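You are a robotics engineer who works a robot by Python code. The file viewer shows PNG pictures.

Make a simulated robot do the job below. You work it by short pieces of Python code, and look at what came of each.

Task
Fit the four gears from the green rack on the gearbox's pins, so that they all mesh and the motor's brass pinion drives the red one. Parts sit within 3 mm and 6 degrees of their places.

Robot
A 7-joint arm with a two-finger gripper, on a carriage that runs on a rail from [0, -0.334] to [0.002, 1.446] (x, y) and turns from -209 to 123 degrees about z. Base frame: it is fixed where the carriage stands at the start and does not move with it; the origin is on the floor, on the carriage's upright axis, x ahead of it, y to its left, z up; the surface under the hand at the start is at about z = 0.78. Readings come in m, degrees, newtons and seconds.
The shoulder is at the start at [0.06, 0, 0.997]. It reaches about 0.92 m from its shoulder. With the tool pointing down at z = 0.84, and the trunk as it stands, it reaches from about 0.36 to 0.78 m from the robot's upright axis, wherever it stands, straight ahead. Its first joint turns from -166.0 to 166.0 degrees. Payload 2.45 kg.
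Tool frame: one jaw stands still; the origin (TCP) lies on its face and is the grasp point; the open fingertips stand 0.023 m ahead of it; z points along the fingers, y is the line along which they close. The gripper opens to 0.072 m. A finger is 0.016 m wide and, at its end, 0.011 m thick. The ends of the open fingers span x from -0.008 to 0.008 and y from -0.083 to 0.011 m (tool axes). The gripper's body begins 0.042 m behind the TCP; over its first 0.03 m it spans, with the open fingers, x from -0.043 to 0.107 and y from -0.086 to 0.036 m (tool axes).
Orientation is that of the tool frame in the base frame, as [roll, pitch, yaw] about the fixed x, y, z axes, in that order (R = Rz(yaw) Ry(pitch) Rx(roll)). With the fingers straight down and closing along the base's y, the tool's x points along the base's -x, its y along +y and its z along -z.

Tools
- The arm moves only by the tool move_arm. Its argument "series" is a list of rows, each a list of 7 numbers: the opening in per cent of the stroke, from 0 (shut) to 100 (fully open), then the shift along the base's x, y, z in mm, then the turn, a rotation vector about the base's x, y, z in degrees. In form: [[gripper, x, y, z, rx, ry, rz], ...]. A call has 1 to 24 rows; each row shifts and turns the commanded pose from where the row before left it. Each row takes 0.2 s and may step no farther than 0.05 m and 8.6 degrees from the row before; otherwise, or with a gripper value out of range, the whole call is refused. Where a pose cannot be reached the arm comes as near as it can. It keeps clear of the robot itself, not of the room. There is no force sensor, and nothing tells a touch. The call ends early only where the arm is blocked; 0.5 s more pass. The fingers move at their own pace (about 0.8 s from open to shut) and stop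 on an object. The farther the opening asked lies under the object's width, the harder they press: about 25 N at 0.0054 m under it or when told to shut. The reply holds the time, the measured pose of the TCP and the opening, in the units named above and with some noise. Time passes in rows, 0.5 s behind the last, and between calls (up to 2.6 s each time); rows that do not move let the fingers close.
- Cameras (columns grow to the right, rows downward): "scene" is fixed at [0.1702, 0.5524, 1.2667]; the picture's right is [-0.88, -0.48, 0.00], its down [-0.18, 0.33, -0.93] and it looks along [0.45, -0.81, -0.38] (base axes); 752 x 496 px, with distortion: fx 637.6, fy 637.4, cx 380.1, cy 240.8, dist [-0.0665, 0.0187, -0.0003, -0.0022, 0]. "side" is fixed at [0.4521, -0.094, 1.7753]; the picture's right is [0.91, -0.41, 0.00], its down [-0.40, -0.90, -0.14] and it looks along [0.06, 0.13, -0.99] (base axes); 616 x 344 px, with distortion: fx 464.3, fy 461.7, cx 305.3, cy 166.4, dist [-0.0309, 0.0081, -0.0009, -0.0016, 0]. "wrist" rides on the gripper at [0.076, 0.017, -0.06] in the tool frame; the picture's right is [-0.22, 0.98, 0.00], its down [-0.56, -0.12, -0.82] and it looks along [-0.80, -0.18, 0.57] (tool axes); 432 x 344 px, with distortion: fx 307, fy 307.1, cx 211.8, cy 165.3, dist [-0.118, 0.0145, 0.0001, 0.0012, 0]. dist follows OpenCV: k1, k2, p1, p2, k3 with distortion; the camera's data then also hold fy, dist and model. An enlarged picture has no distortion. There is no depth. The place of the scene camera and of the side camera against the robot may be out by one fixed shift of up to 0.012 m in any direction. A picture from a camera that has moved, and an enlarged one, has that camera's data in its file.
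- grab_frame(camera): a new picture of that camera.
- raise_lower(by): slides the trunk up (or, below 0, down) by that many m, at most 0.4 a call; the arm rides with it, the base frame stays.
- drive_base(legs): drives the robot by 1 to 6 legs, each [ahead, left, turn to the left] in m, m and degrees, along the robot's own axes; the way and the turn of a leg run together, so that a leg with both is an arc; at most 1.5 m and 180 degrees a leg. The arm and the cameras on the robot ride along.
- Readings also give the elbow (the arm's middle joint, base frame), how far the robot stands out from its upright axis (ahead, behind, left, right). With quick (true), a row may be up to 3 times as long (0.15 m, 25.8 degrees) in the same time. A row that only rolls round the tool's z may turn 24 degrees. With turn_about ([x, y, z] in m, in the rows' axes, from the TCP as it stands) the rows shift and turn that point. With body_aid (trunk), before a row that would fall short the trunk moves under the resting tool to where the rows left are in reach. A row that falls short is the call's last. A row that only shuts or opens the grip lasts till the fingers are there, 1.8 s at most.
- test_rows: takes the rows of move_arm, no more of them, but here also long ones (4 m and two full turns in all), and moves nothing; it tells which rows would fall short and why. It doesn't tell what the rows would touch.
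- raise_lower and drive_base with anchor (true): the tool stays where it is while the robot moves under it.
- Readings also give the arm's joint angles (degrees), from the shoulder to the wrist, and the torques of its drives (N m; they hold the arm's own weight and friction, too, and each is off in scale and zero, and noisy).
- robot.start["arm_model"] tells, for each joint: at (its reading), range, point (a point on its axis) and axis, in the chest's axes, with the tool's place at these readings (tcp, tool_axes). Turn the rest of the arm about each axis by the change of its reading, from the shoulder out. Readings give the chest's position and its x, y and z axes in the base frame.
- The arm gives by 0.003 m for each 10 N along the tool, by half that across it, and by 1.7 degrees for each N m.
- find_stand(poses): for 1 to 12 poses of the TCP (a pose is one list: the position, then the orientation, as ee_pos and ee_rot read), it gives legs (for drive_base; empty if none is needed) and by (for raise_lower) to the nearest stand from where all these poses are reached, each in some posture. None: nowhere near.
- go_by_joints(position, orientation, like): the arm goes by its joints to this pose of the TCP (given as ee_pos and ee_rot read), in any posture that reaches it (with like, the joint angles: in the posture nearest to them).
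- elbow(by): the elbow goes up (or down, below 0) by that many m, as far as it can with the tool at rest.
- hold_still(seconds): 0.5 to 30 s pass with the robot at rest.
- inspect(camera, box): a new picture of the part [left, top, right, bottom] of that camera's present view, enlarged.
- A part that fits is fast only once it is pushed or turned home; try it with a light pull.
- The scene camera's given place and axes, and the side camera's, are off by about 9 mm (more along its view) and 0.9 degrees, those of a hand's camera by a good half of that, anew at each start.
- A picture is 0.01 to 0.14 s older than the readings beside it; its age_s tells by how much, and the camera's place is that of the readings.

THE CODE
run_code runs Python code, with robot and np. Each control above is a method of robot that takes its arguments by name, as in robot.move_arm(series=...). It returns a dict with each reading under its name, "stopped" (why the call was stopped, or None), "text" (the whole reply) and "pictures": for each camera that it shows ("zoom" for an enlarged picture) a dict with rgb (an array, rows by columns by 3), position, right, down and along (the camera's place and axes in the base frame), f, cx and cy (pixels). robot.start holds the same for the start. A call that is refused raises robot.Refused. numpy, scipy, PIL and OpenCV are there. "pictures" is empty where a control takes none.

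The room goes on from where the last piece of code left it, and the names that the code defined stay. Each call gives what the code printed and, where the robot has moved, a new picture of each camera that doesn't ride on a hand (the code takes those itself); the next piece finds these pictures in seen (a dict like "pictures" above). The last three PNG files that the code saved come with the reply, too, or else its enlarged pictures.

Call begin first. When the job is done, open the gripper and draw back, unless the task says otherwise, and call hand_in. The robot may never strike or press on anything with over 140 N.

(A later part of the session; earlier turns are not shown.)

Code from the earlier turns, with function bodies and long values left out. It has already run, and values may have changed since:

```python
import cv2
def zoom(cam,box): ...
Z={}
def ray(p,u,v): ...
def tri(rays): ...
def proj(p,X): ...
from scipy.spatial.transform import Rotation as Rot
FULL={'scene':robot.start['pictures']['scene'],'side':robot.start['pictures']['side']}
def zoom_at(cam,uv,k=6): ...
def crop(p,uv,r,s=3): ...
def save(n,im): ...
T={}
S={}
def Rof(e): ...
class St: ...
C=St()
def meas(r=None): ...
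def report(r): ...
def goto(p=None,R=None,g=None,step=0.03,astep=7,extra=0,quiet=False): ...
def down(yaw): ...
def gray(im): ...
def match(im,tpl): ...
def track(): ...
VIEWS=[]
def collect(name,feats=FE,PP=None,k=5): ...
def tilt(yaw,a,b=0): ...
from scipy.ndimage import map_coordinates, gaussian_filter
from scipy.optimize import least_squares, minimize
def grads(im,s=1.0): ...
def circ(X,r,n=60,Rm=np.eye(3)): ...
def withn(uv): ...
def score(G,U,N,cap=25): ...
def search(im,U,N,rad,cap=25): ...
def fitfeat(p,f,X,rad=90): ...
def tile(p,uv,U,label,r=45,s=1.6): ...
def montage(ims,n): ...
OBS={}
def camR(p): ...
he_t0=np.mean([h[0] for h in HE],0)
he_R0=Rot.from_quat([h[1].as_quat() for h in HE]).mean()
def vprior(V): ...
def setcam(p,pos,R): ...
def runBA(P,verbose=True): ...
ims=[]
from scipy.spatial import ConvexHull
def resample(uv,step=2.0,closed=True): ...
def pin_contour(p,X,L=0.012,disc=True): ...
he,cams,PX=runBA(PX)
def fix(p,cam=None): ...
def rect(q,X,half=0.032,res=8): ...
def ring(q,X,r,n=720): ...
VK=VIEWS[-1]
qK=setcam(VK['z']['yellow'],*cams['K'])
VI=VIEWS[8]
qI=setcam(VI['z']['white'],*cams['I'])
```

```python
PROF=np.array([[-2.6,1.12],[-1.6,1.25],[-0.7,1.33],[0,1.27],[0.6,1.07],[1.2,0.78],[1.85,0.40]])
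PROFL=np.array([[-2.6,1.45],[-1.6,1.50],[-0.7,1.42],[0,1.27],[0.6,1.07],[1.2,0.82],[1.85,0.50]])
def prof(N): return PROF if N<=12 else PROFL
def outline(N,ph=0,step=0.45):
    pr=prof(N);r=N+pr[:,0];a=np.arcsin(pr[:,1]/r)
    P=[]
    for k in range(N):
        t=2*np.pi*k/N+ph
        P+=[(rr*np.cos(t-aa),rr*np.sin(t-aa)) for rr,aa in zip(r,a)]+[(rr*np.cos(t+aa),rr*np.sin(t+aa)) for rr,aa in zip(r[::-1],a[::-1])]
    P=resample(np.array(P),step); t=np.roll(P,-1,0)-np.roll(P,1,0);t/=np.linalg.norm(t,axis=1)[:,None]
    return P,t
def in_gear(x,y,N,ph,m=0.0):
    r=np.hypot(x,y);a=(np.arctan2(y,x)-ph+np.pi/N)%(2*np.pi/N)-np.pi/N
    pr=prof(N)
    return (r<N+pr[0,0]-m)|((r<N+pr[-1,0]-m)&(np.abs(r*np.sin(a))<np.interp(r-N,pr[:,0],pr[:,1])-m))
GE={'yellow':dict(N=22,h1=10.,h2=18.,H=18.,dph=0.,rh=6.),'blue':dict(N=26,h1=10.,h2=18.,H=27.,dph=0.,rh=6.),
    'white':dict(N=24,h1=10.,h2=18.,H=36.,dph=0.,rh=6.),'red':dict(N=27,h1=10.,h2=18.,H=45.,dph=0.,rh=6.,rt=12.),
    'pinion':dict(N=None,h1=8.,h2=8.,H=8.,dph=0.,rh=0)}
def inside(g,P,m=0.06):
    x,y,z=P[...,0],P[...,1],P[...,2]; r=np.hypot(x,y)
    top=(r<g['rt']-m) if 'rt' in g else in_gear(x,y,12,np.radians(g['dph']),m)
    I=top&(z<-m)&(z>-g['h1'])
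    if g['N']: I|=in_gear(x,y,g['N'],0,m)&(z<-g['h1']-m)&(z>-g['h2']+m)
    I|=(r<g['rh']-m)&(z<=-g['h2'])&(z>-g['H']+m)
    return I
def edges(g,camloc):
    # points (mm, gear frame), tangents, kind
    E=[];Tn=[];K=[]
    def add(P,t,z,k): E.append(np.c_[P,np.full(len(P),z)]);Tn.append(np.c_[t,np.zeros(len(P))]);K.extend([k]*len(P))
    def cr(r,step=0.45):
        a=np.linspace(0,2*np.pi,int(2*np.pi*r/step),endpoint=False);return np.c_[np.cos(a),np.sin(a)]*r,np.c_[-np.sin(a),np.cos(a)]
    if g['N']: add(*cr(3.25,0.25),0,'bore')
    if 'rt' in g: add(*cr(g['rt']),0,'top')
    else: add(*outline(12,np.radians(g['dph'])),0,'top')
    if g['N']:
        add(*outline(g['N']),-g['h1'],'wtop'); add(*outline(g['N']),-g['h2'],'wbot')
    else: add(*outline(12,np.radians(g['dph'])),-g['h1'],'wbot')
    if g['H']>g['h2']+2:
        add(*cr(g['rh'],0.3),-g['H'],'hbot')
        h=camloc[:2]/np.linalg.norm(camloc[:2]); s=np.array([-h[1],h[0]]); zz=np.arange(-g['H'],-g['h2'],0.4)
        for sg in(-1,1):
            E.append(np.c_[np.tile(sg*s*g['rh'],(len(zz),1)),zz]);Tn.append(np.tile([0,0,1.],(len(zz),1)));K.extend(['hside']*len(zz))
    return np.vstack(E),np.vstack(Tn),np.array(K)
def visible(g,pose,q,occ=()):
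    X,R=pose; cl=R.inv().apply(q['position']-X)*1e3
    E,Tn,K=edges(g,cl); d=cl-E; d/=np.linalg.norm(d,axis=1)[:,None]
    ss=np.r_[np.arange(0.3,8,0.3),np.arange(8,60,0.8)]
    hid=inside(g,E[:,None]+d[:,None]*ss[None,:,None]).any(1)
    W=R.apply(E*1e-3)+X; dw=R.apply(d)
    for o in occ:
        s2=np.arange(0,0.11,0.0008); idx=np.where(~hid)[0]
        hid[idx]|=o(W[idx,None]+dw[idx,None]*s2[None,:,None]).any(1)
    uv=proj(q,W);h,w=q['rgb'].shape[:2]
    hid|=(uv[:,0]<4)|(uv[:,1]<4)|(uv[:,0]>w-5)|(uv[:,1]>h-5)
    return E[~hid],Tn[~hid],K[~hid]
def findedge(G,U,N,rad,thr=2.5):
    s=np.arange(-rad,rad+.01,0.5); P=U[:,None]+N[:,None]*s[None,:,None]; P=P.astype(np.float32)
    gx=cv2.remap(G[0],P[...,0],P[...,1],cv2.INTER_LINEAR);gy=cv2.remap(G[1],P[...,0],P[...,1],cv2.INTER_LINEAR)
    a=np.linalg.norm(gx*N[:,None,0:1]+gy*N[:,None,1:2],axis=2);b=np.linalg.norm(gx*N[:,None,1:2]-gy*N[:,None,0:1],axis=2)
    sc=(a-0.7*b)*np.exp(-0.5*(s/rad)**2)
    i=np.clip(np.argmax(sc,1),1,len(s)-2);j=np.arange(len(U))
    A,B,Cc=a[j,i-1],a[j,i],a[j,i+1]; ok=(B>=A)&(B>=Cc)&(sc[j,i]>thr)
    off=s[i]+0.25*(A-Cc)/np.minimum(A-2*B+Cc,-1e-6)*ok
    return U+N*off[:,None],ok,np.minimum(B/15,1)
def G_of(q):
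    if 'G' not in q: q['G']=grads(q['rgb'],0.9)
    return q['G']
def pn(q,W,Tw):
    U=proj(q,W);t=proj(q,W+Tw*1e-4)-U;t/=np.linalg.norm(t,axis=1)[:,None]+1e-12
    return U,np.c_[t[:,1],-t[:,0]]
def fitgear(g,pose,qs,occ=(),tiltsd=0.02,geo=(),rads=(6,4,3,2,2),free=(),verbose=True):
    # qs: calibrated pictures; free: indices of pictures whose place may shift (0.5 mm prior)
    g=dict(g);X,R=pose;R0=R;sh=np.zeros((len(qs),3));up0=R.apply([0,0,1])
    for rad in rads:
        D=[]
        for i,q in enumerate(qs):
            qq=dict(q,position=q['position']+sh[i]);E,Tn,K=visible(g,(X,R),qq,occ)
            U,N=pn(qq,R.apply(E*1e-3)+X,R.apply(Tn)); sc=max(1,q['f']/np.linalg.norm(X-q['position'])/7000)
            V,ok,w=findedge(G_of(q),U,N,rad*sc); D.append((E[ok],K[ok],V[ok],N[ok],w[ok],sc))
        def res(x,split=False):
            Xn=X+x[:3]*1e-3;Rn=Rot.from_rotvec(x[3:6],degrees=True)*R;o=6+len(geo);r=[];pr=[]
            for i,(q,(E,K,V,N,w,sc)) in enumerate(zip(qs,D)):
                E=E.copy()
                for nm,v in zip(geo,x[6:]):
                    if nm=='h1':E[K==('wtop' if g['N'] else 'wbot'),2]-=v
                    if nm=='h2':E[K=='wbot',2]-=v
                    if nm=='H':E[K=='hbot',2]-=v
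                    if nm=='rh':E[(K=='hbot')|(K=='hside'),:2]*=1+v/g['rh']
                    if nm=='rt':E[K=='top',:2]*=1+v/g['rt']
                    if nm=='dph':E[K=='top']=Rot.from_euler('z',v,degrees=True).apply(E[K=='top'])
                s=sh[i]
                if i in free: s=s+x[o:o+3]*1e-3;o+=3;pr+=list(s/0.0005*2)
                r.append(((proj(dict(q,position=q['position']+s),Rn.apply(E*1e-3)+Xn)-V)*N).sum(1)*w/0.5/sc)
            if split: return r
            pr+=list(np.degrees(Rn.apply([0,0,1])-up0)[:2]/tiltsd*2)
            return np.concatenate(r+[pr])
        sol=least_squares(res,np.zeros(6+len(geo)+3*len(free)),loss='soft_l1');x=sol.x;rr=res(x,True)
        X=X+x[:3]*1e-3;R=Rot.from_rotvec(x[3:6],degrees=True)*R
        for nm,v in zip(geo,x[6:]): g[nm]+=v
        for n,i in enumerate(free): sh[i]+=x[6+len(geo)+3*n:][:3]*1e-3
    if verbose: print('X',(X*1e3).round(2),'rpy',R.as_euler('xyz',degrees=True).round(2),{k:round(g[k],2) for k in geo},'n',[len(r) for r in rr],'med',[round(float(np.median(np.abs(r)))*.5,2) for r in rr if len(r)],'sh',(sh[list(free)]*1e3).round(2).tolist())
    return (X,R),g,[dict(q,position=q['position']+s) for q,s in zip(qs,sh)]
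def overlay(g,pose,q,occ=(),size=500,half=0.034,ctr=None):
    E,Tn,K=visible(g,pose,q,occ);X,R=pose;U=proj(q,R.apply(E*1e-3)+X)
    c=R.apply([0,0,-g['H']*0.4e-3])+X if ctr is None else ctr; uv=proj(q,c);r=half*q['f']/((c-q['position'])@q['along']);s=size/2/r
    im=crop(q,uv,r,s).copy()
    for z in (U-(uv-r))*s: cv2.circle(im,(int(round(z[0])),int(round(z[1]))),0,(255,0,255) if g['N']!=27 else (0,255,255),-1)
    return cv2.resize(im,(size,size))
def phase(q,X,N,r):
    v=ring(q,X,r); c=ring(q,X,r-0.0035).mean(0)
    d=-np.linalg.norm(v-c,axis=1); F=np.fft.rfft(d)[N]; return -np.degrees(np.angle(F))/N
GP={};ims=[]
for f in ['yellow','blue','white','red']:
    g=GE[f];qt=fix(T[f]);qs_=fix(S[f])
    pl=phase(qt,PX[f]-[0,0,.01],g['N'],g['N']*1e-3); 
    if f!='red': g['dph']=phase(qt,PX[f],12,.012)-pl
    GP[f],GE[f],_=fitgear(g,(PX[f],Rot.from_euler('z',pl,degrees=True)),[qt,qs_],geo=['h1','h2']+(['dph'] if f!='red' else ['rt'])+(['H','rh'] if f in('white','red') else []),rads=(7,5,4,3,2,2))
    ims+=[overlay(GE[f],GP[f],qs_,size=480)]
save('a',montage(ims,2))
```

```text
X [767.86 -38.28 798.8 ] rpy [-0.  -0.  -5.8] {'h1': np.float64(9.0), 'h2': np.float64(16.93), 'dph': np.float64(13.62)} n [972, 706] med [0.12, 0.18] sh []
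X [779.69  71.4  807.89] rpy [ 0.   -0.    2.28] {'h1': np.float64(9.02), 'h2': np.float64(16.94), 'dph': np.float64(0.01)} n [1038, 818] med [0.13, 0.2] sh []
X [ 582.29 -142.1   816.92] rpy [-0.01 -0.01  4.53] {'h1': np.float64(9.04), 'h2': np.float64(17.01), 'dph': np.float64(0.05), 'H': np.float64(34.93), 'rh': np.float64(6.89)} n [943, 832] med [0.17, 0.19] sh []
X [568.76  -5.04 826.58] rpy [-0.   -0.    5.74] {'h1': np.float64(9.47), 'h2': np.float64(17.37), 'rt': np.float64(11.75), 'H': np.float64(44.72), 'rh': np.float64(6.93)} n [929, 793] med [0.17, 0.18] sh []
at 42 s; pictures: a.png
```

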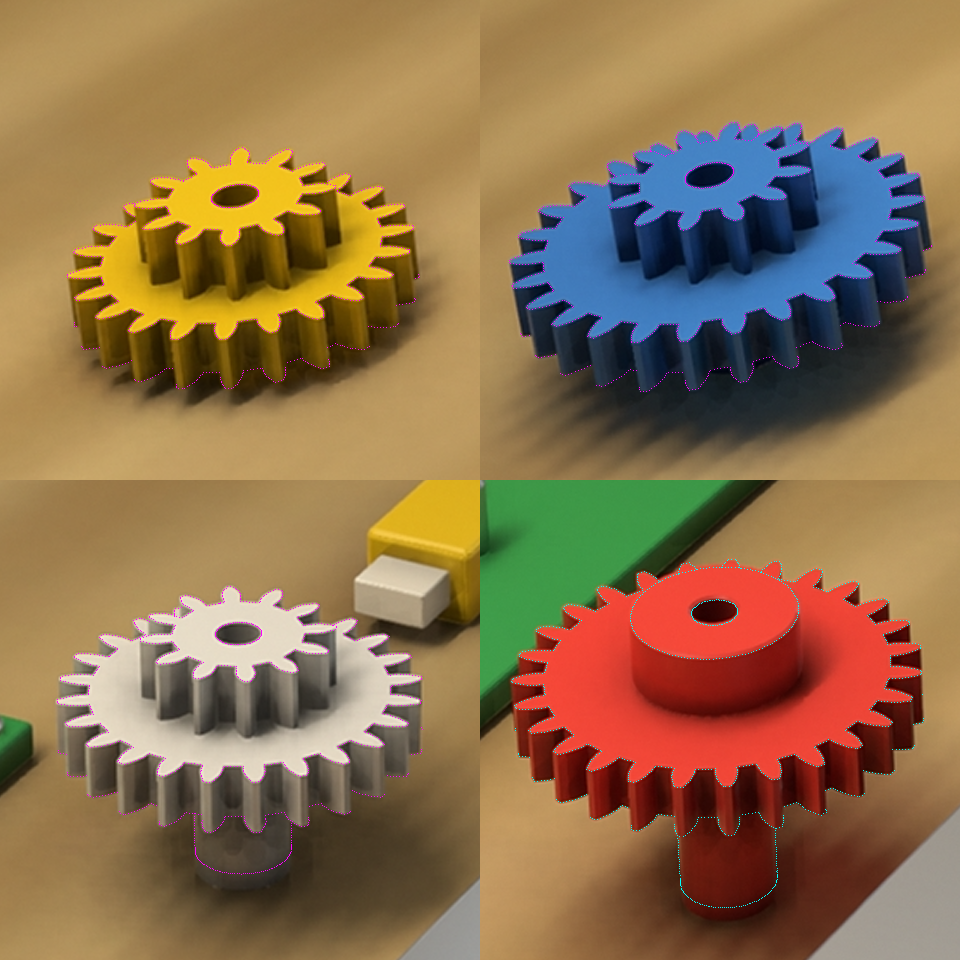

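```python
for f,H in (('yellow',19.),('blue',28.),('white',37.),('red',46.6)):
    GE[f]['H']=H;GE[f]['rh']=6.9
qt=fix(T['pinion']);qs_=fix(S['pinion'])
X0,_=tri([ray(fix(Z['s_gb'],'scene'),304,337),ray(fix(Z['t_gb'],'side'),245,76)]);print(X0)
X0=X0-[0,0,0.001]
ph=phase(qt,X0,12,.012)
GP['pinion'],GE['pinion'],_=fitgear(GE['pinion'],(X0,Rot.from_euler('z',ph,degrees=True)),[qt,qs_],geo=['h1'],rads=(8,6,4,3,2,2))
print('pinion-p1',np.linalg.norm((GP['pinion'][0]-PX['p1'])[:2]))
im=qs_['rgb'].copy()
for z,col in ((0.830,(255,0,0)),(0.832,(0,255,0))):
  for k in('p1','p2'):
    for u in proj(qs_,circ([*PX[k][:2],z],0.003,30)): cv2.circle(im,(int(round(u[0])),int(round(u[1]))),0,col,-1)
save('a',cv2.resize(im[:330,250:650],None,fx=2.5,fy=2.5,interpolation=cv2.INTER_CUBIC))
save('b',overlay(GE['pinion'],GP['pinion'],qs_,half=0.02))
fs=fix(FULL['scene'],'scene');ft=fix(FULL['side'],'side')
def onz(q,u,v,z):
    o,d=ray(q,u,v);return (o+d*(z-o[2])/d[2]).round(4)
print('sheet front corner',onz(fs,137,414,.78),onz(ft,376,82,.78),'rear',onz(ft,451,48,.78))
print('motor top',tri([ray(fs,273,238),ray(ft,481,216)]))
for uv in [(459,209),(484,199),(496,223),(471,235)]: print('motor corner',onz(ft,*uv,0.845))
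```

```text
[0.46653984 0.04816765 0.84070621]
X [466.57  48.13 840.18] rpy [0.   0.   0.04] {'h1': np.float64(7.91)} n [345, 295] med [0.16, 0.14] sh []
pinion-p1 0.033904927630482064
sheet front corner [0.7303 0.1463 0.78  ] [0.7301 0.1472 0.78  ] rear [0.9196 0.1512 0.78  ]
motor top (array([ 0.77533202, -0.2036792 ,  0.87622579]), [np.float64(0.0004775530590077274), np.float64(0.00047755305900772023)])
motor corner [ 0.7525 -0.1765  0.845 ]
motor corner [ 0.8078 -0.1791  0.845 ]
motor corner [ 0.8082 -0.2322  0.845 ]
motor corner [ 0.7514 -0.233   0.845 ]
at 42 s; pictures: a.png, b.png
```

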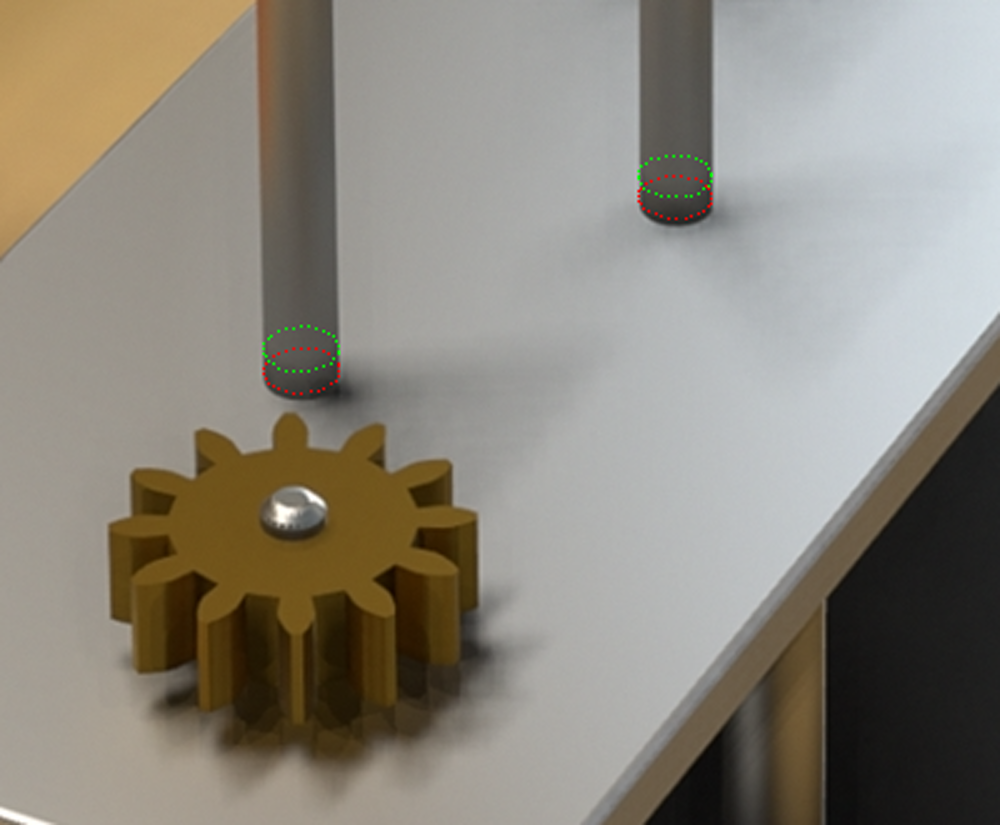

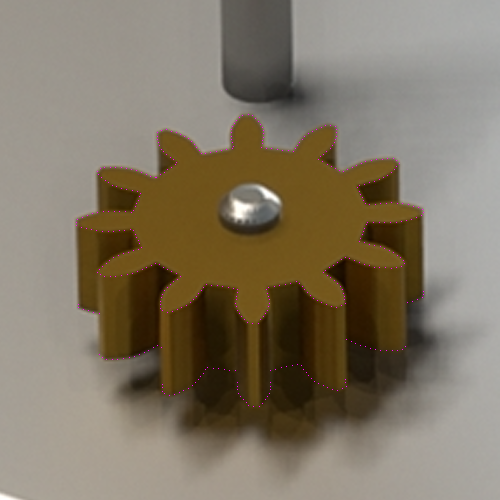

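```python
ZPL=0.8295
def wpics(boxes):
    full=robot.grab_frame(camera='wrist')['pictures']['wrist']; full['cam']='wrist'; q0=fix(full); R0=Rot.from_matrix(camR(q0))
    out=[]
    for b in boxes:
        if len(b)==2: z=zoom_at('wrist',proj(q0,b[0]),b[1])
        else: z=zoom('wrist',list(b))
        out.append(setcam(z,q0['position'],R0))
    return q0,out
def spic(X,k=6):
    return fix(zoom_at('scene',proj(fs,X),k))
def tcp_of(q):
    R=Rot.from_matrix(camR(q))*he[1].inv(); return q['position']-R.apply(he[0]),R
def finger_lines(p,R,w):
    L=[]
    for y0,sg in ((0,1),(-w,-1)):
        c=[(-8,y0,0),(-8,y0,23),(8,y0,23),(8,y0,0)]
        c2=[(-8,y0,23),(-8,y0+sg*11,23),(8,y0+sg*11,23),(8,y0,23)]
        for cc in (c,c2): L.append(R.apply(np.array(cc,float)*1e-3)+p)
    return L
def drawL(q,L,col=(0,255,0),s=1):
    im=cv2.resize(q['rgb'],None,fx=s,fy=s,interpolation=cv2.INTER_CUBIC)
    for l in L: cv2.polylines(im,[np.round(((proj(q,l)+.5)*s-.5)*16).astype(np.int32)],False,col,1,cv2.LINE_AA,4)
    return im
def grasp_pose(f,yaw,gap,half=0.01345,depth=0.0075):
    R=down(yaw); X=GP[f][0]
    return X+R.apply([0,half+gap,0])+[0,0,0.023-depth],R
pg,Rg=grasp_pose('yellow',262.82,0.002)
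goto(pg+[0,0,0.06],Rg,g=60)
goto(pg+[0,0,0.018],Rg,extra=1)
q0,(qw,)=wpics([(GP['yellow'][0]+[0,0,0.008],2.2)]); qs_=spic(GP['yellow'][0]+[0,0,0.012])
pose,_,qq=fitgear(GE['yellow'],GP['yellow'],[qw,fix(T['yellow']),fix(S['yellow'])],free=[0],rads=(10,6,4,2))
p,R=tcp_of(qq[0]);print('tcp vis',(p*1e3).round(2),'cmd',(C.p*1e3).round(2))
L=finger_lines(p,R,C.last['grip_width']*1e3)
save('a',drawL(qs_,L,s=1.5));save('b',drawL(qq[0],L,s=2.5))
```

```text
t 42.6 pos [0.754, -0.0375, 0.8739] rot [179.9, 0.0, -97.1] grip 0.0425 dpos mm [ 1.5 -1.1 -0.4] drot [0.01 0.1  0.08] stopped None
t 43.3 pos [0.7541, -0.0364, 0.8313] rot [179.9, 0.0, -97.0] grip 0.0425 dpos mm [ 1.6 -0.  -1. ] drot [0.01 0.1  0.18] stopped None
X [767.86 -38.28 798.8 ] rpy [-0.01  0.   -5.81] {} n [729, 981, 713] med [0.16, 0.13, 0.19] sh [[-0.36, 1.79, -2.54]]
tcp vis [753.3  -36.11 829.66] cmd [752.53 -36.35 832.3 ]
at 43 s; pictures: scene, side, a.png, b.png
```

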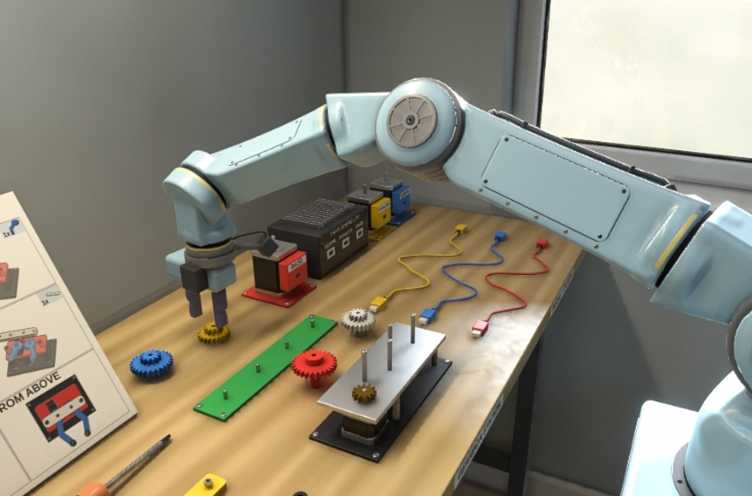

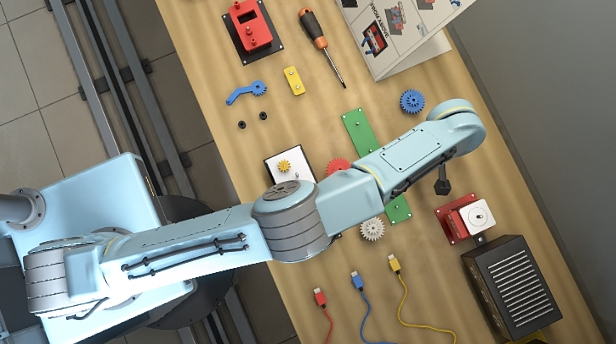

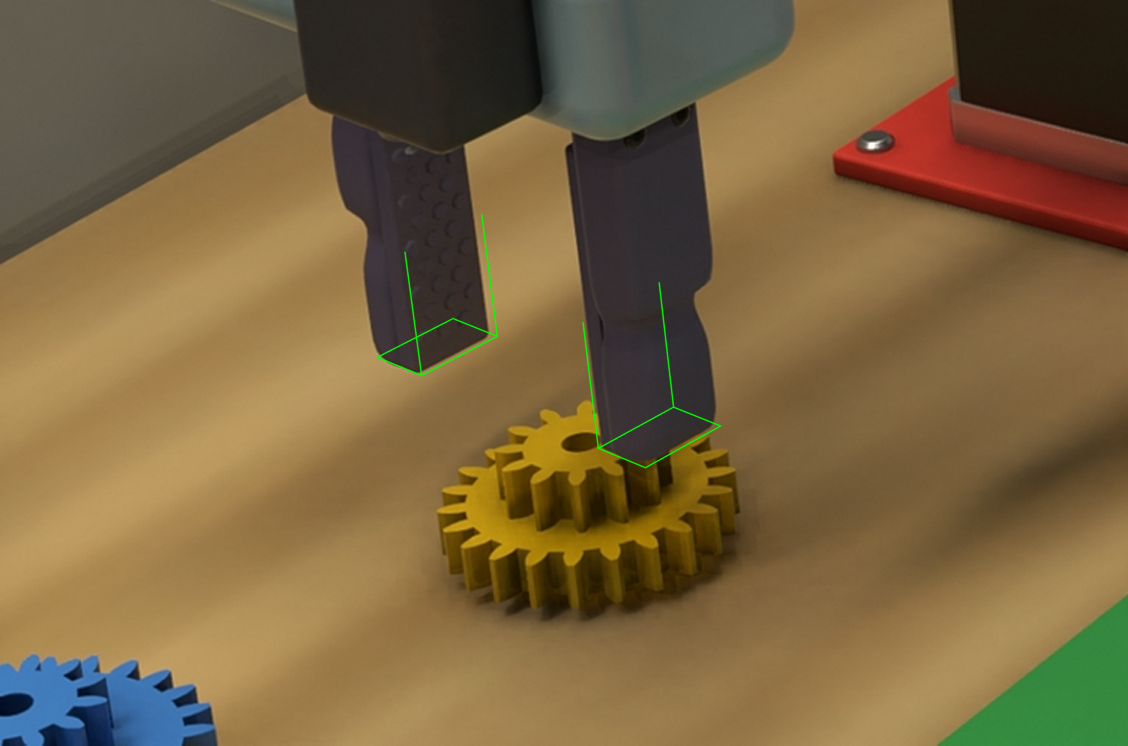

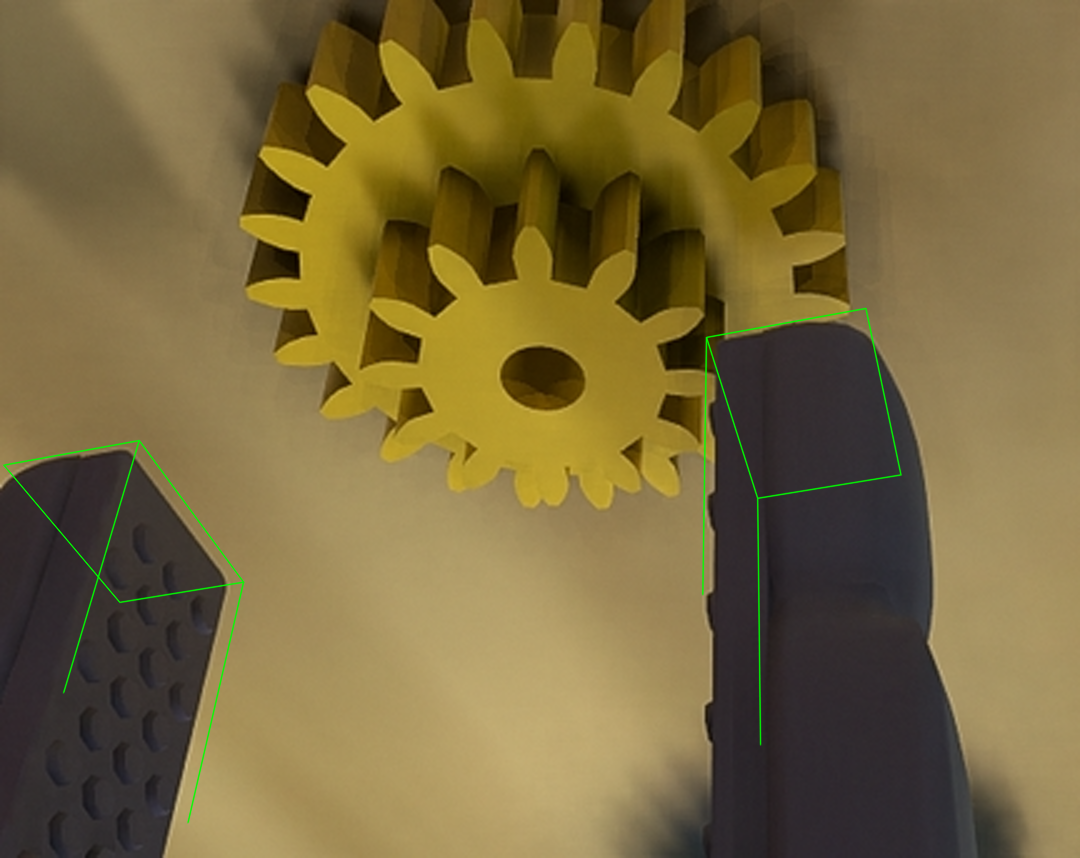

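```python
def occ_hand(p,R,w):
    Ri=R.inv().as_matrix()
    def o(W):
        L=((W-p)@Ri.T)*1e3; x,y,z=L[...,0],L[...,1],L[...,2]
        th=np.where(z>5,13.5,16.); wd=np.where(z>5,9.,10.5)
        f=(np.abs(x)<wd)&(z<23.5)&(z>-45)&(((y>-0.3)&(y<th))|((y<-w+0.3)&(y>-w-th)))
        b=(z<-41)&(z>-80)&(x>-45)&(x<22)&(y>-88)&(y<38)
        return f|b
    return o
def hand_vs(f,anch=None,show=True):
    q0,(qw,)=wpics([(GP[f][0]+[0,0,-0.006],2.0)])
    p,R=tcp_of(q0); w=C.last['grip_width']*1e3
    # start from the aim plus the last known offset
    sh=(C.p+C.off)-p; qw['position']=qw['position']+sh; p=p+sh
    occ=occ_hand(p,R,w)
    g=GE[f];X,Rg=GP[f]
    for rad in (12,8,5,3,2):
        E,Tn,K=visible(g,GP[f],qw,[occ]);W=Rg.apply(E*1e-3)+X
        U,N=pn(qw,W,Rg.apply(Tn));V,ok,wt=findedge(G_of(qw),U,N,rad)
        fr=lambda x:((proj(dict(qw,position=qw['position']+x*1e-3),W[ok])-V[ok])*N[ok]).sum(1)*wt[ok]/0.5
        s=least_squares(fr,np.zeros(3),loss='soft_l1');qw['position']=qw['position']+s.x*1e-3
    p,R=tcp_of(qw); C.off=p-C.p
    loc=R.inv().apply(X-p)*1e3
    print('tcp vis',(p*1e3).round(2),'off',(C.off*1e3).round(2),'gear top in tool',loc.round(2),'med',round(np.median(np.abs(s.fun))*.5,2),'n',ok.sum())
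    if show: save('b',overlay(g,GP[f],qw,[occ],size=700))
    return p,R
C.off=np.array([0.77,0.24,-2.64])*1e-3
pg,Rg=grasp_pose('yellow',262.82,0.0018)
goto(pg+[0,0,0.003]-C.off,step=0.008,extra=1)
hand_vs('yellow')
pg,Rg=grasp_pose('yellow',262.82,0.0006)
goto(pg-C.off,extra=1)
hand_vs('yellow')
save('a',spic(GP['yellow'][0])['rgb'])
```

```text
t 44.0 pos [0.7535, -0.0367, 0.8201] rot [179.9, 0.0, -97.0] grip 0.0425 dpos mm [ 1.5 -0.1  0.2] drot [0.01 0.1  0.18] stopped None
tcp vis [752.88 -35.68 818.38] off [ 0.92  0.94 -1.56] gear top in tool [  0.8  -15.21  19.56] med 0.15 n 701
t 44.5 pos [0.7533, -0.0364, 0.816] rot [179.9, 0.0, -97.0] grip 0.0425 dpos mm [0.3 1.1 0.1] drot [0.01 0.1  0.18] stopped None
tcp vis [753.33 -36.56 815.  ] off [ 0.33  0.9  -0.87] gear top in tool [ -0.05 -14.69  16.14] med 0.17 n 649
at 45 s; pictures: scene, side, b.png, a.png
```

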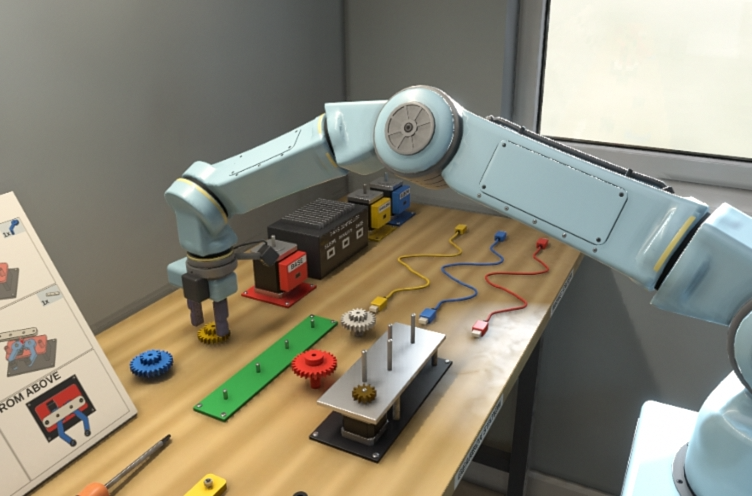

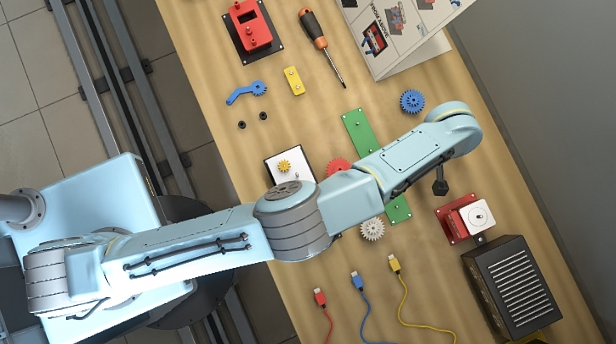

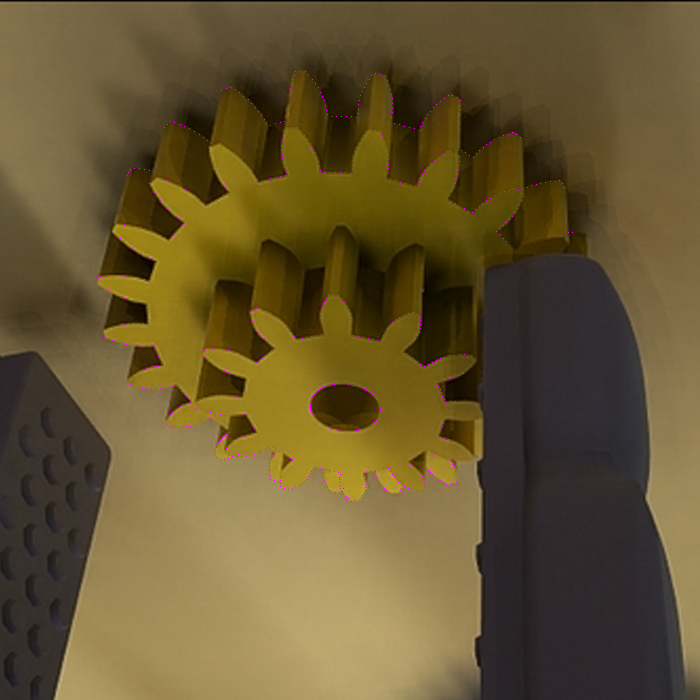

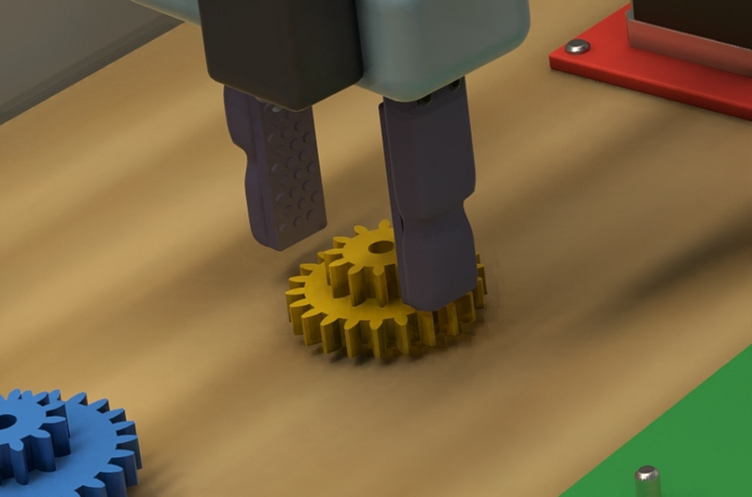

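```python
goto(g=44,extra=1); goto(g=25,extra=3)
goto(C.p+[0,0,0.012],step=0.004,extra=1)
def inhand(f,loc=None,show=True,tiltsd=3):
    q0,(qw,)=wpics([(C.p+C.off+C.R.apply([0,-0.013,0.026]),2.0)])
    p,R=tcp_of(q0); w=C.last['grip_width']*1e3
    sh=(C.p+C.off)-p; qw['position']=qw['position']+sh; p=p+sh
    occ=occ_hand(p,R,w)
    loc=loc or C.loc
    pose=(p+R.apply(loc[0]),R*loc[1])
    pose,_,_=fitgear(GE[f],pose,[qw],[occ],tiltsd=tiltsd,rads=(10,8,5,3,2,2),verbose=show)
    C.loc=(R.inv().apply(pose[0]-p),R.inv()*pose[1])
    print('in tool',(C.loc[0]*1e3).round(2),'axis in tool (deg)',np.degrees(C.loc[1].apply([0,0,-1])[:2]).round(2))
    if show: save('b',overlay(GE[f],pose,qw,[occ],size=700))
    return pose
C.loc=(np.array([0,-0.0132,0.0161]),C.R.inv()*GP['yellow'][1])
pose=inhand('yellow')
save('a',spic(pose[0])['rgb'])
```

```text
t 45.3 pos [0.7531, -0.0364, 0.8162] rot [179.9, 0.0, -97.0] grip 0.0322 dpos mm [0.1 1.1 0.3] drot [0.01 0.1  0.18] stopped None
t 46.7 pos [0.7531, -0.0364, 0.8161] rot [179.9, 0.0, -97.0] grip 0.0258 dpos mm [0.1 1.1 0.2] drot [0.01 0.1  0.18] stopped None
t 47.6 pos [0.7537, -0.0378, 0.827] rot [179.9, 0.0, -97.0] grip 0.0258 dpos mm [ 0.7 -0.3 -0.9] drot [0.01 0.1  0.18] stopped None
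X [766.31 -38.18 810.71] rpy [-0.3   0.27 -5.8 ] {} n [578] med [0.14] sh []
in tool [  0.04 -13.15  16.23] axis in tool (deg) [0.4  0.02]
at 48 s; pictures: scene, side, b.png, a.png
```

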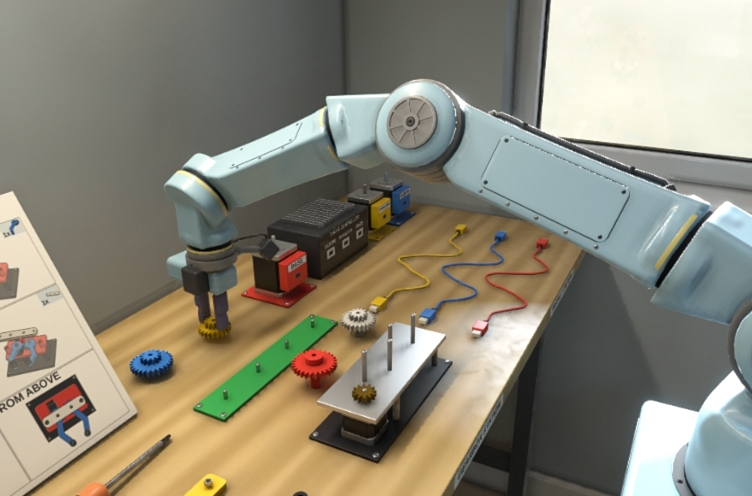

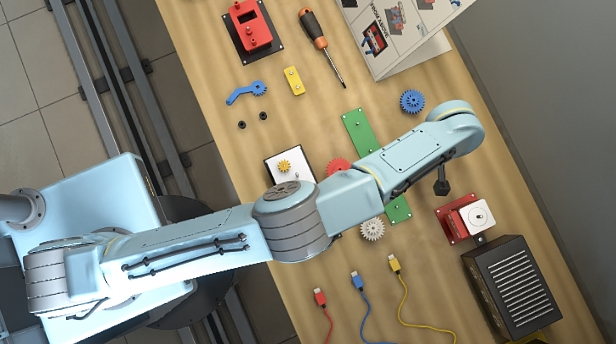

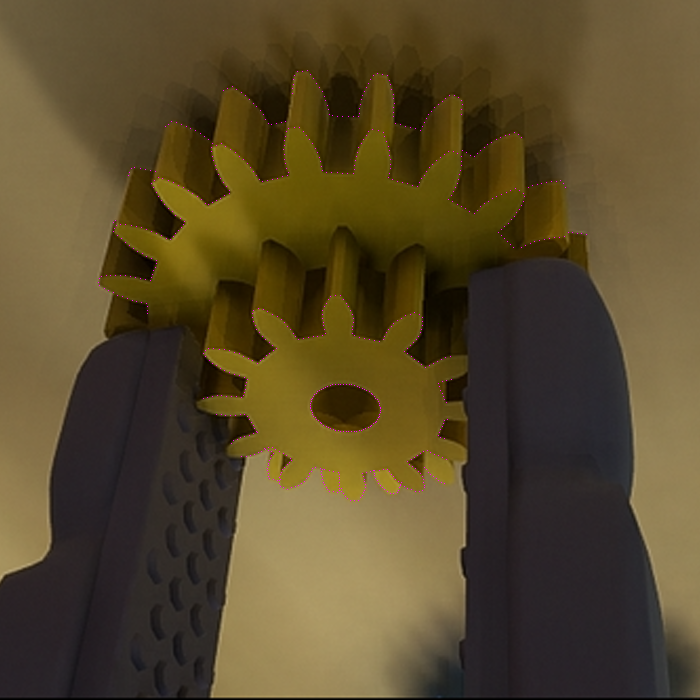

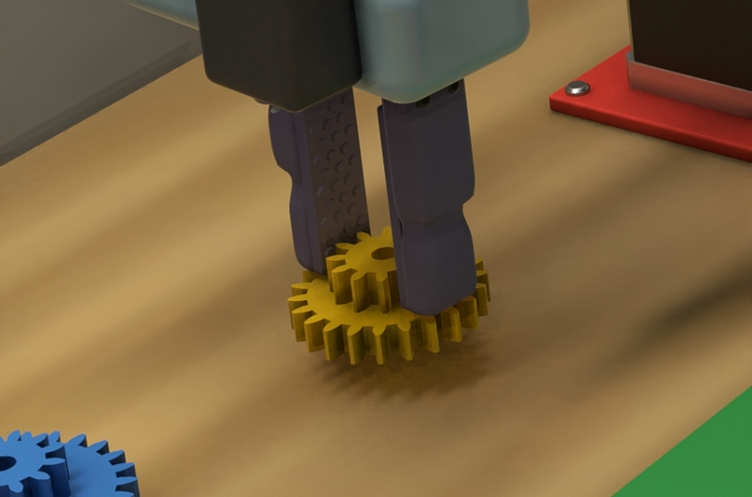

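```python
PLACED=['pinion']
def occ_gear(g,pose):
    Ri=pose[1].inv().as_matrix()
    def o(W):
        L=((W-pose[0])@Ri.T)*1e3; out=np.zeros(L.shape[:-1],bool)
        m=(np.hypot(L[...,0],L[...,1])<31)&(L[...,2]<1)&(L[...,2]>-g['H']-1)
        out[m]=inside(g,L[m],-0.3); return out
    return o
def occ_pins(skip=None,r=0.0033):
    def o(W):
        out=np.zeros(W.shape[:-1],bool)
        for k in('p1','p2','p3','p4'):
            if k!=skip: out|=(np.hypot(W[...,0]-PX[k][0],W[...,1]-PX[k][1])<r)&(W[...,2]<PX[k][2])&(W[...,2]>ZPL)
        return out
    return o
def pin_edges(q,occ):
    Ws=[];Ts=[]
    for k in('p1','p2','p3','p4'):
        X=PX[k];v=q['position']-X;h=np.array([v[0],v[1],0]);h/=np.linalg.norm(h);s=np.array([-h[1],h[0],0])
        zz=np.arange(0.0016,X[2]-ZPL,0.0003);W=[X+sg*0.003*s-np.outer(zz,[0,0,1]) for sg in(-1,1)];Tt=[np.tile([0,0,1.],(2*len(zz),1))]
        a=np.linspace(-np.pi/2,np.pi/2,25);c=np.outer(np.cos(a),h)+np.outer(np.sin(a),s);t=-np.outer(np.sin(a),h)+np.outer(np.cos(a),s)
        W+=[np.array([X[0],X[1],ZPL])+0.003*c,X-[0,0,0.00135]-0.003*c];Tt+=[t,t]
        W=np.vstack(W);Tt=np.vstack(Tt)
        d=q['position']-W;d/=np.linalg.norm(d,axis=1)[:,None];s2=np.arange(0,0.13,0.0005);hid=np.zeros(len(W),bool)
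        uv=proj(q,W);hh,ww=q['rgb'].shape[:2];hid|=(uv[:,0]<4)|(uv[:,1]<4)|(uv[:,0]>ww-5)|(uv[:,1]>hh-5)|((W-q['position'])@q['along']<0.02)
        for o in list(occ)+[occ_pins(k)]:
            idx=np.where(~hid)[0]
            if len(idx): hid[idx]|=o(W[idx,None]+d[idx,None]*s2[None,:,None]).any(1)
        Ws.append(W[~hid]);Ts.append(Tt[~hid])
    return np.vstack(Ws),np.vstack(Ts)
def measure(f,pin,show=True,rads=(10,8,5,3,2,2)):
    g=GE[f];p=C.p+C.off;R=C.R;X=p+R.apply(C.loc[0])
    q0,qws=wpics([(X-[0,0,0.010],2.0),(np.array([PX[pin][0],PX[pin][1],max(ZPL+0.008,min(X[2]-0.06,0.86))]),3.0)])
    pr,R=tcp_of(q0)
    qws=[dict(q,position=q['position']+p-pr) for q in qws]
    qsc=spic(X-[0,0,0.015]);w=C.last['grip_width']*1e3
    pose=(p+R.apply(C.loc[0]),R*C.loc[1]);loc=C.loc;p0=p.copy();R0=R
    oth=[occ_gear(GE[k],GP[k]) for k in PLACED]
    def cam(q,p,R): return setcam(q,p+R.apply(he[0]),R*he[1])
    for q in qws+[qsc]: G_of(q)
    for it,rad in enumerate(rads):
        pose=(p+R.apply(loc[0]),R*loc[1]);oh=occ_hand(p,R,w);D=[]
        for i,q in enumerate(qws+[qsc]):
            qq=cam(q,p,R) if i<2 else q
            if i!=1:
                E,Tn,K=visible(g,pose,qq,[oh,occ_pins()]+oth);U,N=pn(qq,pose[1].apply(E*1e-3)+pose[0],pose[1].apply(Tn))
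                V,ok,wt=findedge(q['G'],U,N,rad if i==2 else min(rad,5));D.append((i,True,E[ok]*1e-3,V[ok],N[ok],wt[ok]))
            if i<2:
                W,Tw=pin_edges(qq,[oh,occ_gear(g,pose)]+oth)
                if len(W)>3:
                    U,N=pn(qq,W,Tw);V,ok,wt=findedge(q['G'],U,N,rad*(1.3 if i==1 else 1));D.append((i,False,W[ok],V[ok],N[ok],wt[ok]))
        def st(x): return p+x[:3]*1e-3,Rot.from_rotvec(x[3:6],degrees=True)*R,(loc[0]+x[6:9]*1e-3,Rot.from_rotvec(x[9:12],degrees=True)*loc[1])
        def res(x,split=False):
            pp,RR,ll=st(x);r=[]
            for i,mv,E,V,N,wt in D:
                q=cam(qws[i],pp,RR) if i<2 else qsc
                W=pp+RR.apply(ll[0]+ll[1].apply(E)) if mv else E
                r.append(((proj(q,W)-V)*N).sum(1)*wt/0.5 if len(E) else np.zeros(0))
            if split: return r
            return np.concatenate(r+[(pp-p0)/0.001,(RR*R0.inv()).as_rotvec(degrees=True)/0.02])
        s=least_squares(res,np.zeros(12),loss='soft_l1');rr=res(s.x,True);p,R,loc=st(s.x)
    pose=(p+R.apply(loc[0]),R*loc[1]);C.off=p-C.p;C.loc=loc;GP[f]=pose;C.Rv=R
    bot=pose[0]+pose[1].apply([0,0,-g['H']*1e-3]);up=pose[1].apply([0,0,1])
    print(f,'bottom-pin xy',((bot-PX[pin])[:2]*1e3).round(2),'top-pin xy',((pose[0]-PX[pin])[:2]*1e3).round(2),'bottom over pin top',round((bot[2]-PX[pin][2])*1e3,2),'over plate',round((bot[2]-ZPL)*1e3,2),'lean',np.degrees(up[:2]).round(2),'mesh err',round(mesh_err(f,pin),2))
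    print('   off',(C.off*1e3).round(2),'loc',(loc[0]*1e3).round(2),'ax',np.degrees(loc[1].apply([0,0,-1])[:2]).round(2),'fit',[(len(r),round(float(np.median(np.abs(r)))*.5,2)) for r in rr if len(r)])
    C.pics=(cam(qws[0],p,R),cam(qws[1],p,R),qsc)
    if show:
        oh=occ_hand(p,R,w);ims=[]
        for q in (C.pics[0],qsc):
            q=dict(q,rgb=q['rgb'].copy());W,_=pin_edges(q,[oh,occ_gear(g,pose)]+oth)
            for u in proj(q,W[::2]): cv2.circle(q['rgb'],(int(round(u[0])),int(round(u[1]))),0,(0,255,0),-1)
            ims.append(overlay(g,pose,q,[oh,occ_pins()]+oth,size=700,half=0.045))
        save('a',np.hstack(ims))
    return pose,bot
PREV={'yellow':'pinion','blue':'yellow','white':'blue','red':'white'}
PIN={'yellow':'p1','blue':'p2','white':'p3','red':'p4'}
def yawof(R): v=R.apply([1,0,0]);return np.degrees(np.arctan2(v[1],v[0]))
def wrap(a,p): return (a+p/2)%p-p/2
def mesh_err(f,pin=None):
    k=PREV[f];A=GP[k][0];B=PX[PIN[f]];d=np.degrees(np.arctan2(B[1]-A[1],B[0]-A[0]));N=GE[f]['N']
    t1=wrap(yawof(GP[k][1])+GE[k]['dph']-d,30)
    return wrap(yawof(GP[f][1])-(d+180-t1*12/N+180/N),360/N)
def aim(f,h,Rg):
    # commanded pose that puts the gear upright (Rg) with its bottom h over the plate, on the pin's axis
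    X=np.array([*PX[PIN[f]][:2],ZPL+h+GE[f]['H']*1e-3]);R=Rg*C.loc[1].inv()
    return X-R.apply(C.loc[0])-C.off,R
goto(C.p+[-0.03,0,0.07],step=0.025)
goto([0.62,-0.01,0.95],step=0.03)
C.off=np.zeros(3)
Rg=Rot.from_euler('z',yawof(GP['yellow'][1])-mesh_err('yellow'),degrees=True);print(mesh_err('yellow'))
pa,Ra=aim('yellow',0.042+0.008,Rg)
goto([pa[0],pa[1],0.95],Ra,step=0.03)
goto(pa,Ra,step=0.012,extra=2)
measure('yellow','p1')
```

```text
t 48.9 pos [0.722, -0.0349, 0.899] rot [179.9, 0.0, -97.0] grip 0.0258 dpos mm [-1.   2.6  1.1] drot [0.01 0.1  0.18] stopped None
t 50.1 pos [0.6198, -0.0102, 0.9513] rot [179.9, 0.0, -97.0] grip 0.0258 dpos mm [-0.2 -0.2  1.3] drot [0.01 0.1  0.18] stopped None
-0.1429448097288688
t 51.7 pos [0.4687, 0.0203, 0.9518] rot [-179.9, 0.5, -97.0] grip 0.0258 dpos mm [-0.8  0.6  1.8] drot [ 0.09 -0.1  -0.1 ] stopped None
t 52.8 pos [0.4674, 0.0196, 0.9154] rot [-179.9, 0.5, -97.0] grip 0.0258 dpos mm [-2.1 -0.1  0.7] drot [ 0.09 -0.1  -0.1 ] stopped None
yellow bottom-pin xy [-0.39  1.21] top-pin xy [-0.48  1.14] bottom over pin top 9.91 over plate 51.95 lean [-0.27 -0.21] mesh err -0.23
   off [-0.53  1.01  2.07] loc [ -0.1  -13.18  16.35] ax [ 0.23 -0.22] fit [(599, 0.18), (76, 0.07), (84, 0.04), (135, 0.4)]
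at 53 s; pictures: scene, side, a.png
```

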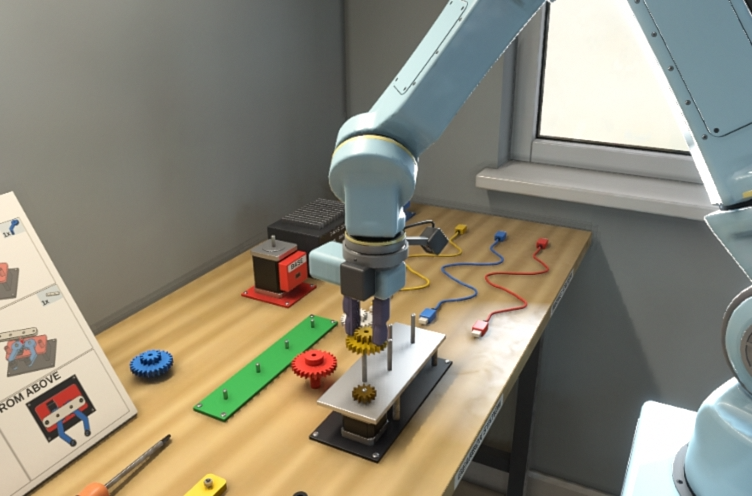

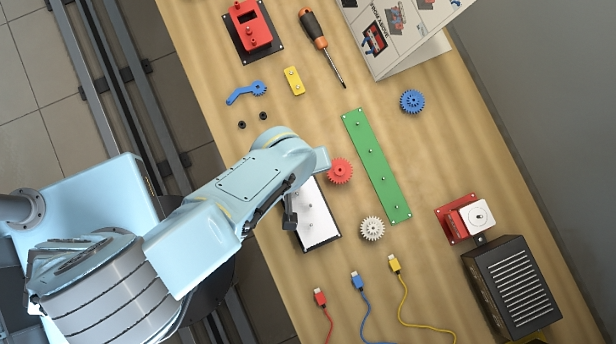

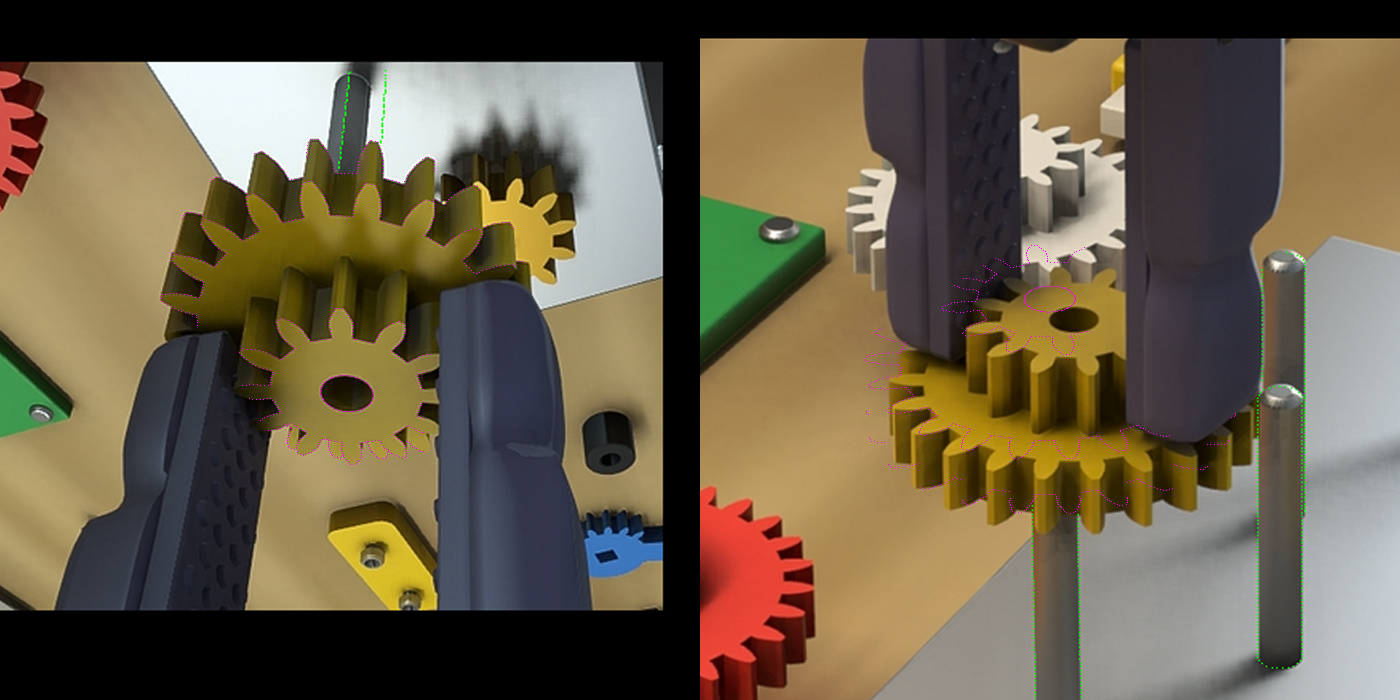

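```python
def coarse(qsc,qw,g,pose,p,R,w,oth,span=5.0):
    oh=occ_hand(p,R,w)
    E,Tn,K=visible(g,pose,qsc,[oh,occ_pins()]+oth);W=pose[1].apply(E*1e-3)+pose[0];U,N=pn(qsc,W,pose[1].apply(Tn))
    d,sc=search(qsc['rgb'],U[::2],N[::2],int(span*6),cap=15)
    X=pose[0];J=np.array([proj(qsc,X+e*1e-3)-proj(qsc,X) for e in np.eye(3)]).T
    x0=np.linalg.pinv(J)@d; v=X-qsc['position'];v/=np.linalg.norm(v)
    best=(-1,x0)
    q1=dict(qw,position=qw['position']+x0*1e-3)
    W,Tw=pin_edges(q1,[occ_hand(p+x0*1e-3,R,w),occ_gear(g,(X+x0*1e-3,pose[1]))]+oth)
    if len(W)>5:
        for t in np.arange(-span,span,0.08):
            q=dict(qw,position=qw['position']+(x0+t*v)*1e-3);U,N=pn(q,W,Tw);s=score(G_of(qw),U,N,15)
            if s>best[0]: best=(s,x0+t*v)
    return best[1]*1e-3,sc,best[0]
def measure(f,pin=None,show=True,rads=(5,4,3,2,2),span=4):
    pin=pin or PIN[f]
    g=GE[f];p=C.p+C.off;R=C.R;X=p+R.apply(C.loc[0])
    q0,qws=wpics([(X-[0,0,0.010],2.0),(np.array([PX[pin][0],PX[pin][1],max(ZPL+0.008,min(X[2]-0.06,0.86))]),3.0)])
    pr,R=tcp_of(q0)
    qsc=spic(X-[0,0,0.015]);w=C.last['grip_width']*1e3
    loc=C.loc;R0=R
    oth=[occ_gear(GE[k],GP[k]) for k in PLACED if k!=f]
    def cam(q,p,R): return setcam(q,p+R.apply(he[0]),R*he[1])
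    for q in qws+[qsc]: G_of(q)
    dx,s1,s2=coarse(qsc,cam(qws[1],p,R),g,(p+R.apply(loc[0]),R*loc[1]),p,R,w,oth,span)
    p=p+dx;p0=p.copy()
    for it,rad in enumerate(rads):
        pose=(p+R.apply(loc[0]),R*loc[1]);oh=occ_hand(p,R,w);D=[]
        for i,q in enumerate(qws+[qsc]):
            qq=cam(q,p,R) if i<2 else q
            if i!=1:
                E,Tn,K=visible(g,pose,qq,[oh,occ_pins()]+oth);U,N=pn(qq,pose[1].apply(E*1e-3)+pose[0],pose[1].apply(Tn))
                V,ok,wt=findedge(q['G'],U,N,rad);D.append((i,True,E[ok]*1e-3,V[ok],N[ok],wt[ok]))
            if i<2:
                W,Tw=pin_edges(qq,[oh,occ_gear(g,pose)]+oth)
                if len(W)>3:
                    U,N=pn(qq,W,Tw);V,ok,wt=findedge(q['G'],U,N,rad*(1.3 if i==1 else 1));D.append((i,False,W[ok],V[ok],N[ok],wt[ok]))
        def st(x): return p+x[:3]*1e-3,Rot.from_rotvec(x[3:6],degrees=True)*R,(loc[0]+x[6:9]*1e-3,Rot.from_rotvec(x[9:12],degrees=True)*loc[1])
        def res(x,split=False):
            pp,RR,ll=st(x);r=[]
            for i,mv,E,V,N,wt in D:
                if len(E)==0: r.append(np.zeros(0));continue
                q=cam(qws[i],pp,RR) if i<2 else qsc
                W=pp+RR.apply(ll[0]+ll[1].apply(E)) if mv else E
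                r.append(((proj(q,W)-V)*N).sum(1)*wt/0.5)
            if split: return r
            return np.concatenate(r+[(pp-p0)/0.001,(RR*R0.inv()).as_rotvec(degrees=True)/0.02])
        s=least_squares(res,np.zeros(12),loss='soft_l1');rr=res(s.x,True);p,R,loc=st(s.x)
    pose=(p+R.apply(loc[0]),R*loc[1]);C.off=p-C.p;C.loc=loc;GP[f]=pose;C.Rv=R
    bot=pose[0]+pose[1].apply([0,0,-g['H']*1e-3]);up=pose[1].apply([0,0,1])
    print(f,'bottom-pin xy',((bot-PX[pin])[:2]*1e3).round(2),'top-pin xy',((pose[0]-PX[pin])[:2]*1e3).round(2),'bottom over pin top',round((bot[2]-PX[pin][2])*1e3,2),'over plate',round((bot[2]-ZPL)*1e3,2),'lean',np.degrees(up[:2]).round(2),'mesh err',round(mesh_err(f,pin),2))
    print('   off',(C.off*1e3).round(2),'loc',(loc[0]*1e3).round(2),'ax',np.degrees(loc[1].apply([0,0,-1])[:2]).round(2),'coarse',(dx*1e3).round(1),round(s1,2),round(s2,2),'fit',[(len(r),round(float(np.median(np.abs(r)))*.5,2)) for r in rr if len(r)])
    C.pics=(cam(qws[0],p,R),cam(qws[1],p,R),qsc)
    if show:
        oh=occ_hand(p,R,w);ims=[]
        for q in (C.pics[0],qsc):
            q=dict(q,rgb=q['rgb'].copy());W,_=pin_edges(q,[oh,occ_gear(g,pose)]+oth)
            for u in proj(q,W[::2]): cv2.circle(q['rgb'],(int(round(u[0])),int(round(u[1]))),0,(0,255,0),-1)
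            ims.append(overlay(g,pose,q,[oh,occ_pins()]+oth,size=700,half=0.045))
        save('a',np.hstack(ims))
    return pose,bot
C.off=np.zeros(3)
_=measure('yellow',span=5)
```

```text
yellow bottom-pin xy [-3.43  0.5 ] top-pin xy [-3.5   0.39] bottom over pin top 7.27 over plate 49.31 lean [-0.19 -0.33] mesh err -0.09
   off [-3.56  0.24 -0.57] loc [ -0.11 -13.18  16.35] ax [ 0.14 -0.09] coarse [-3.6  0.3 -0.6] 0.87 0.92 fit [(600, 0.16), (99, 0.15), (100, 0.13), (489, 0.2)]
at 53 s; pictures: a.png
```

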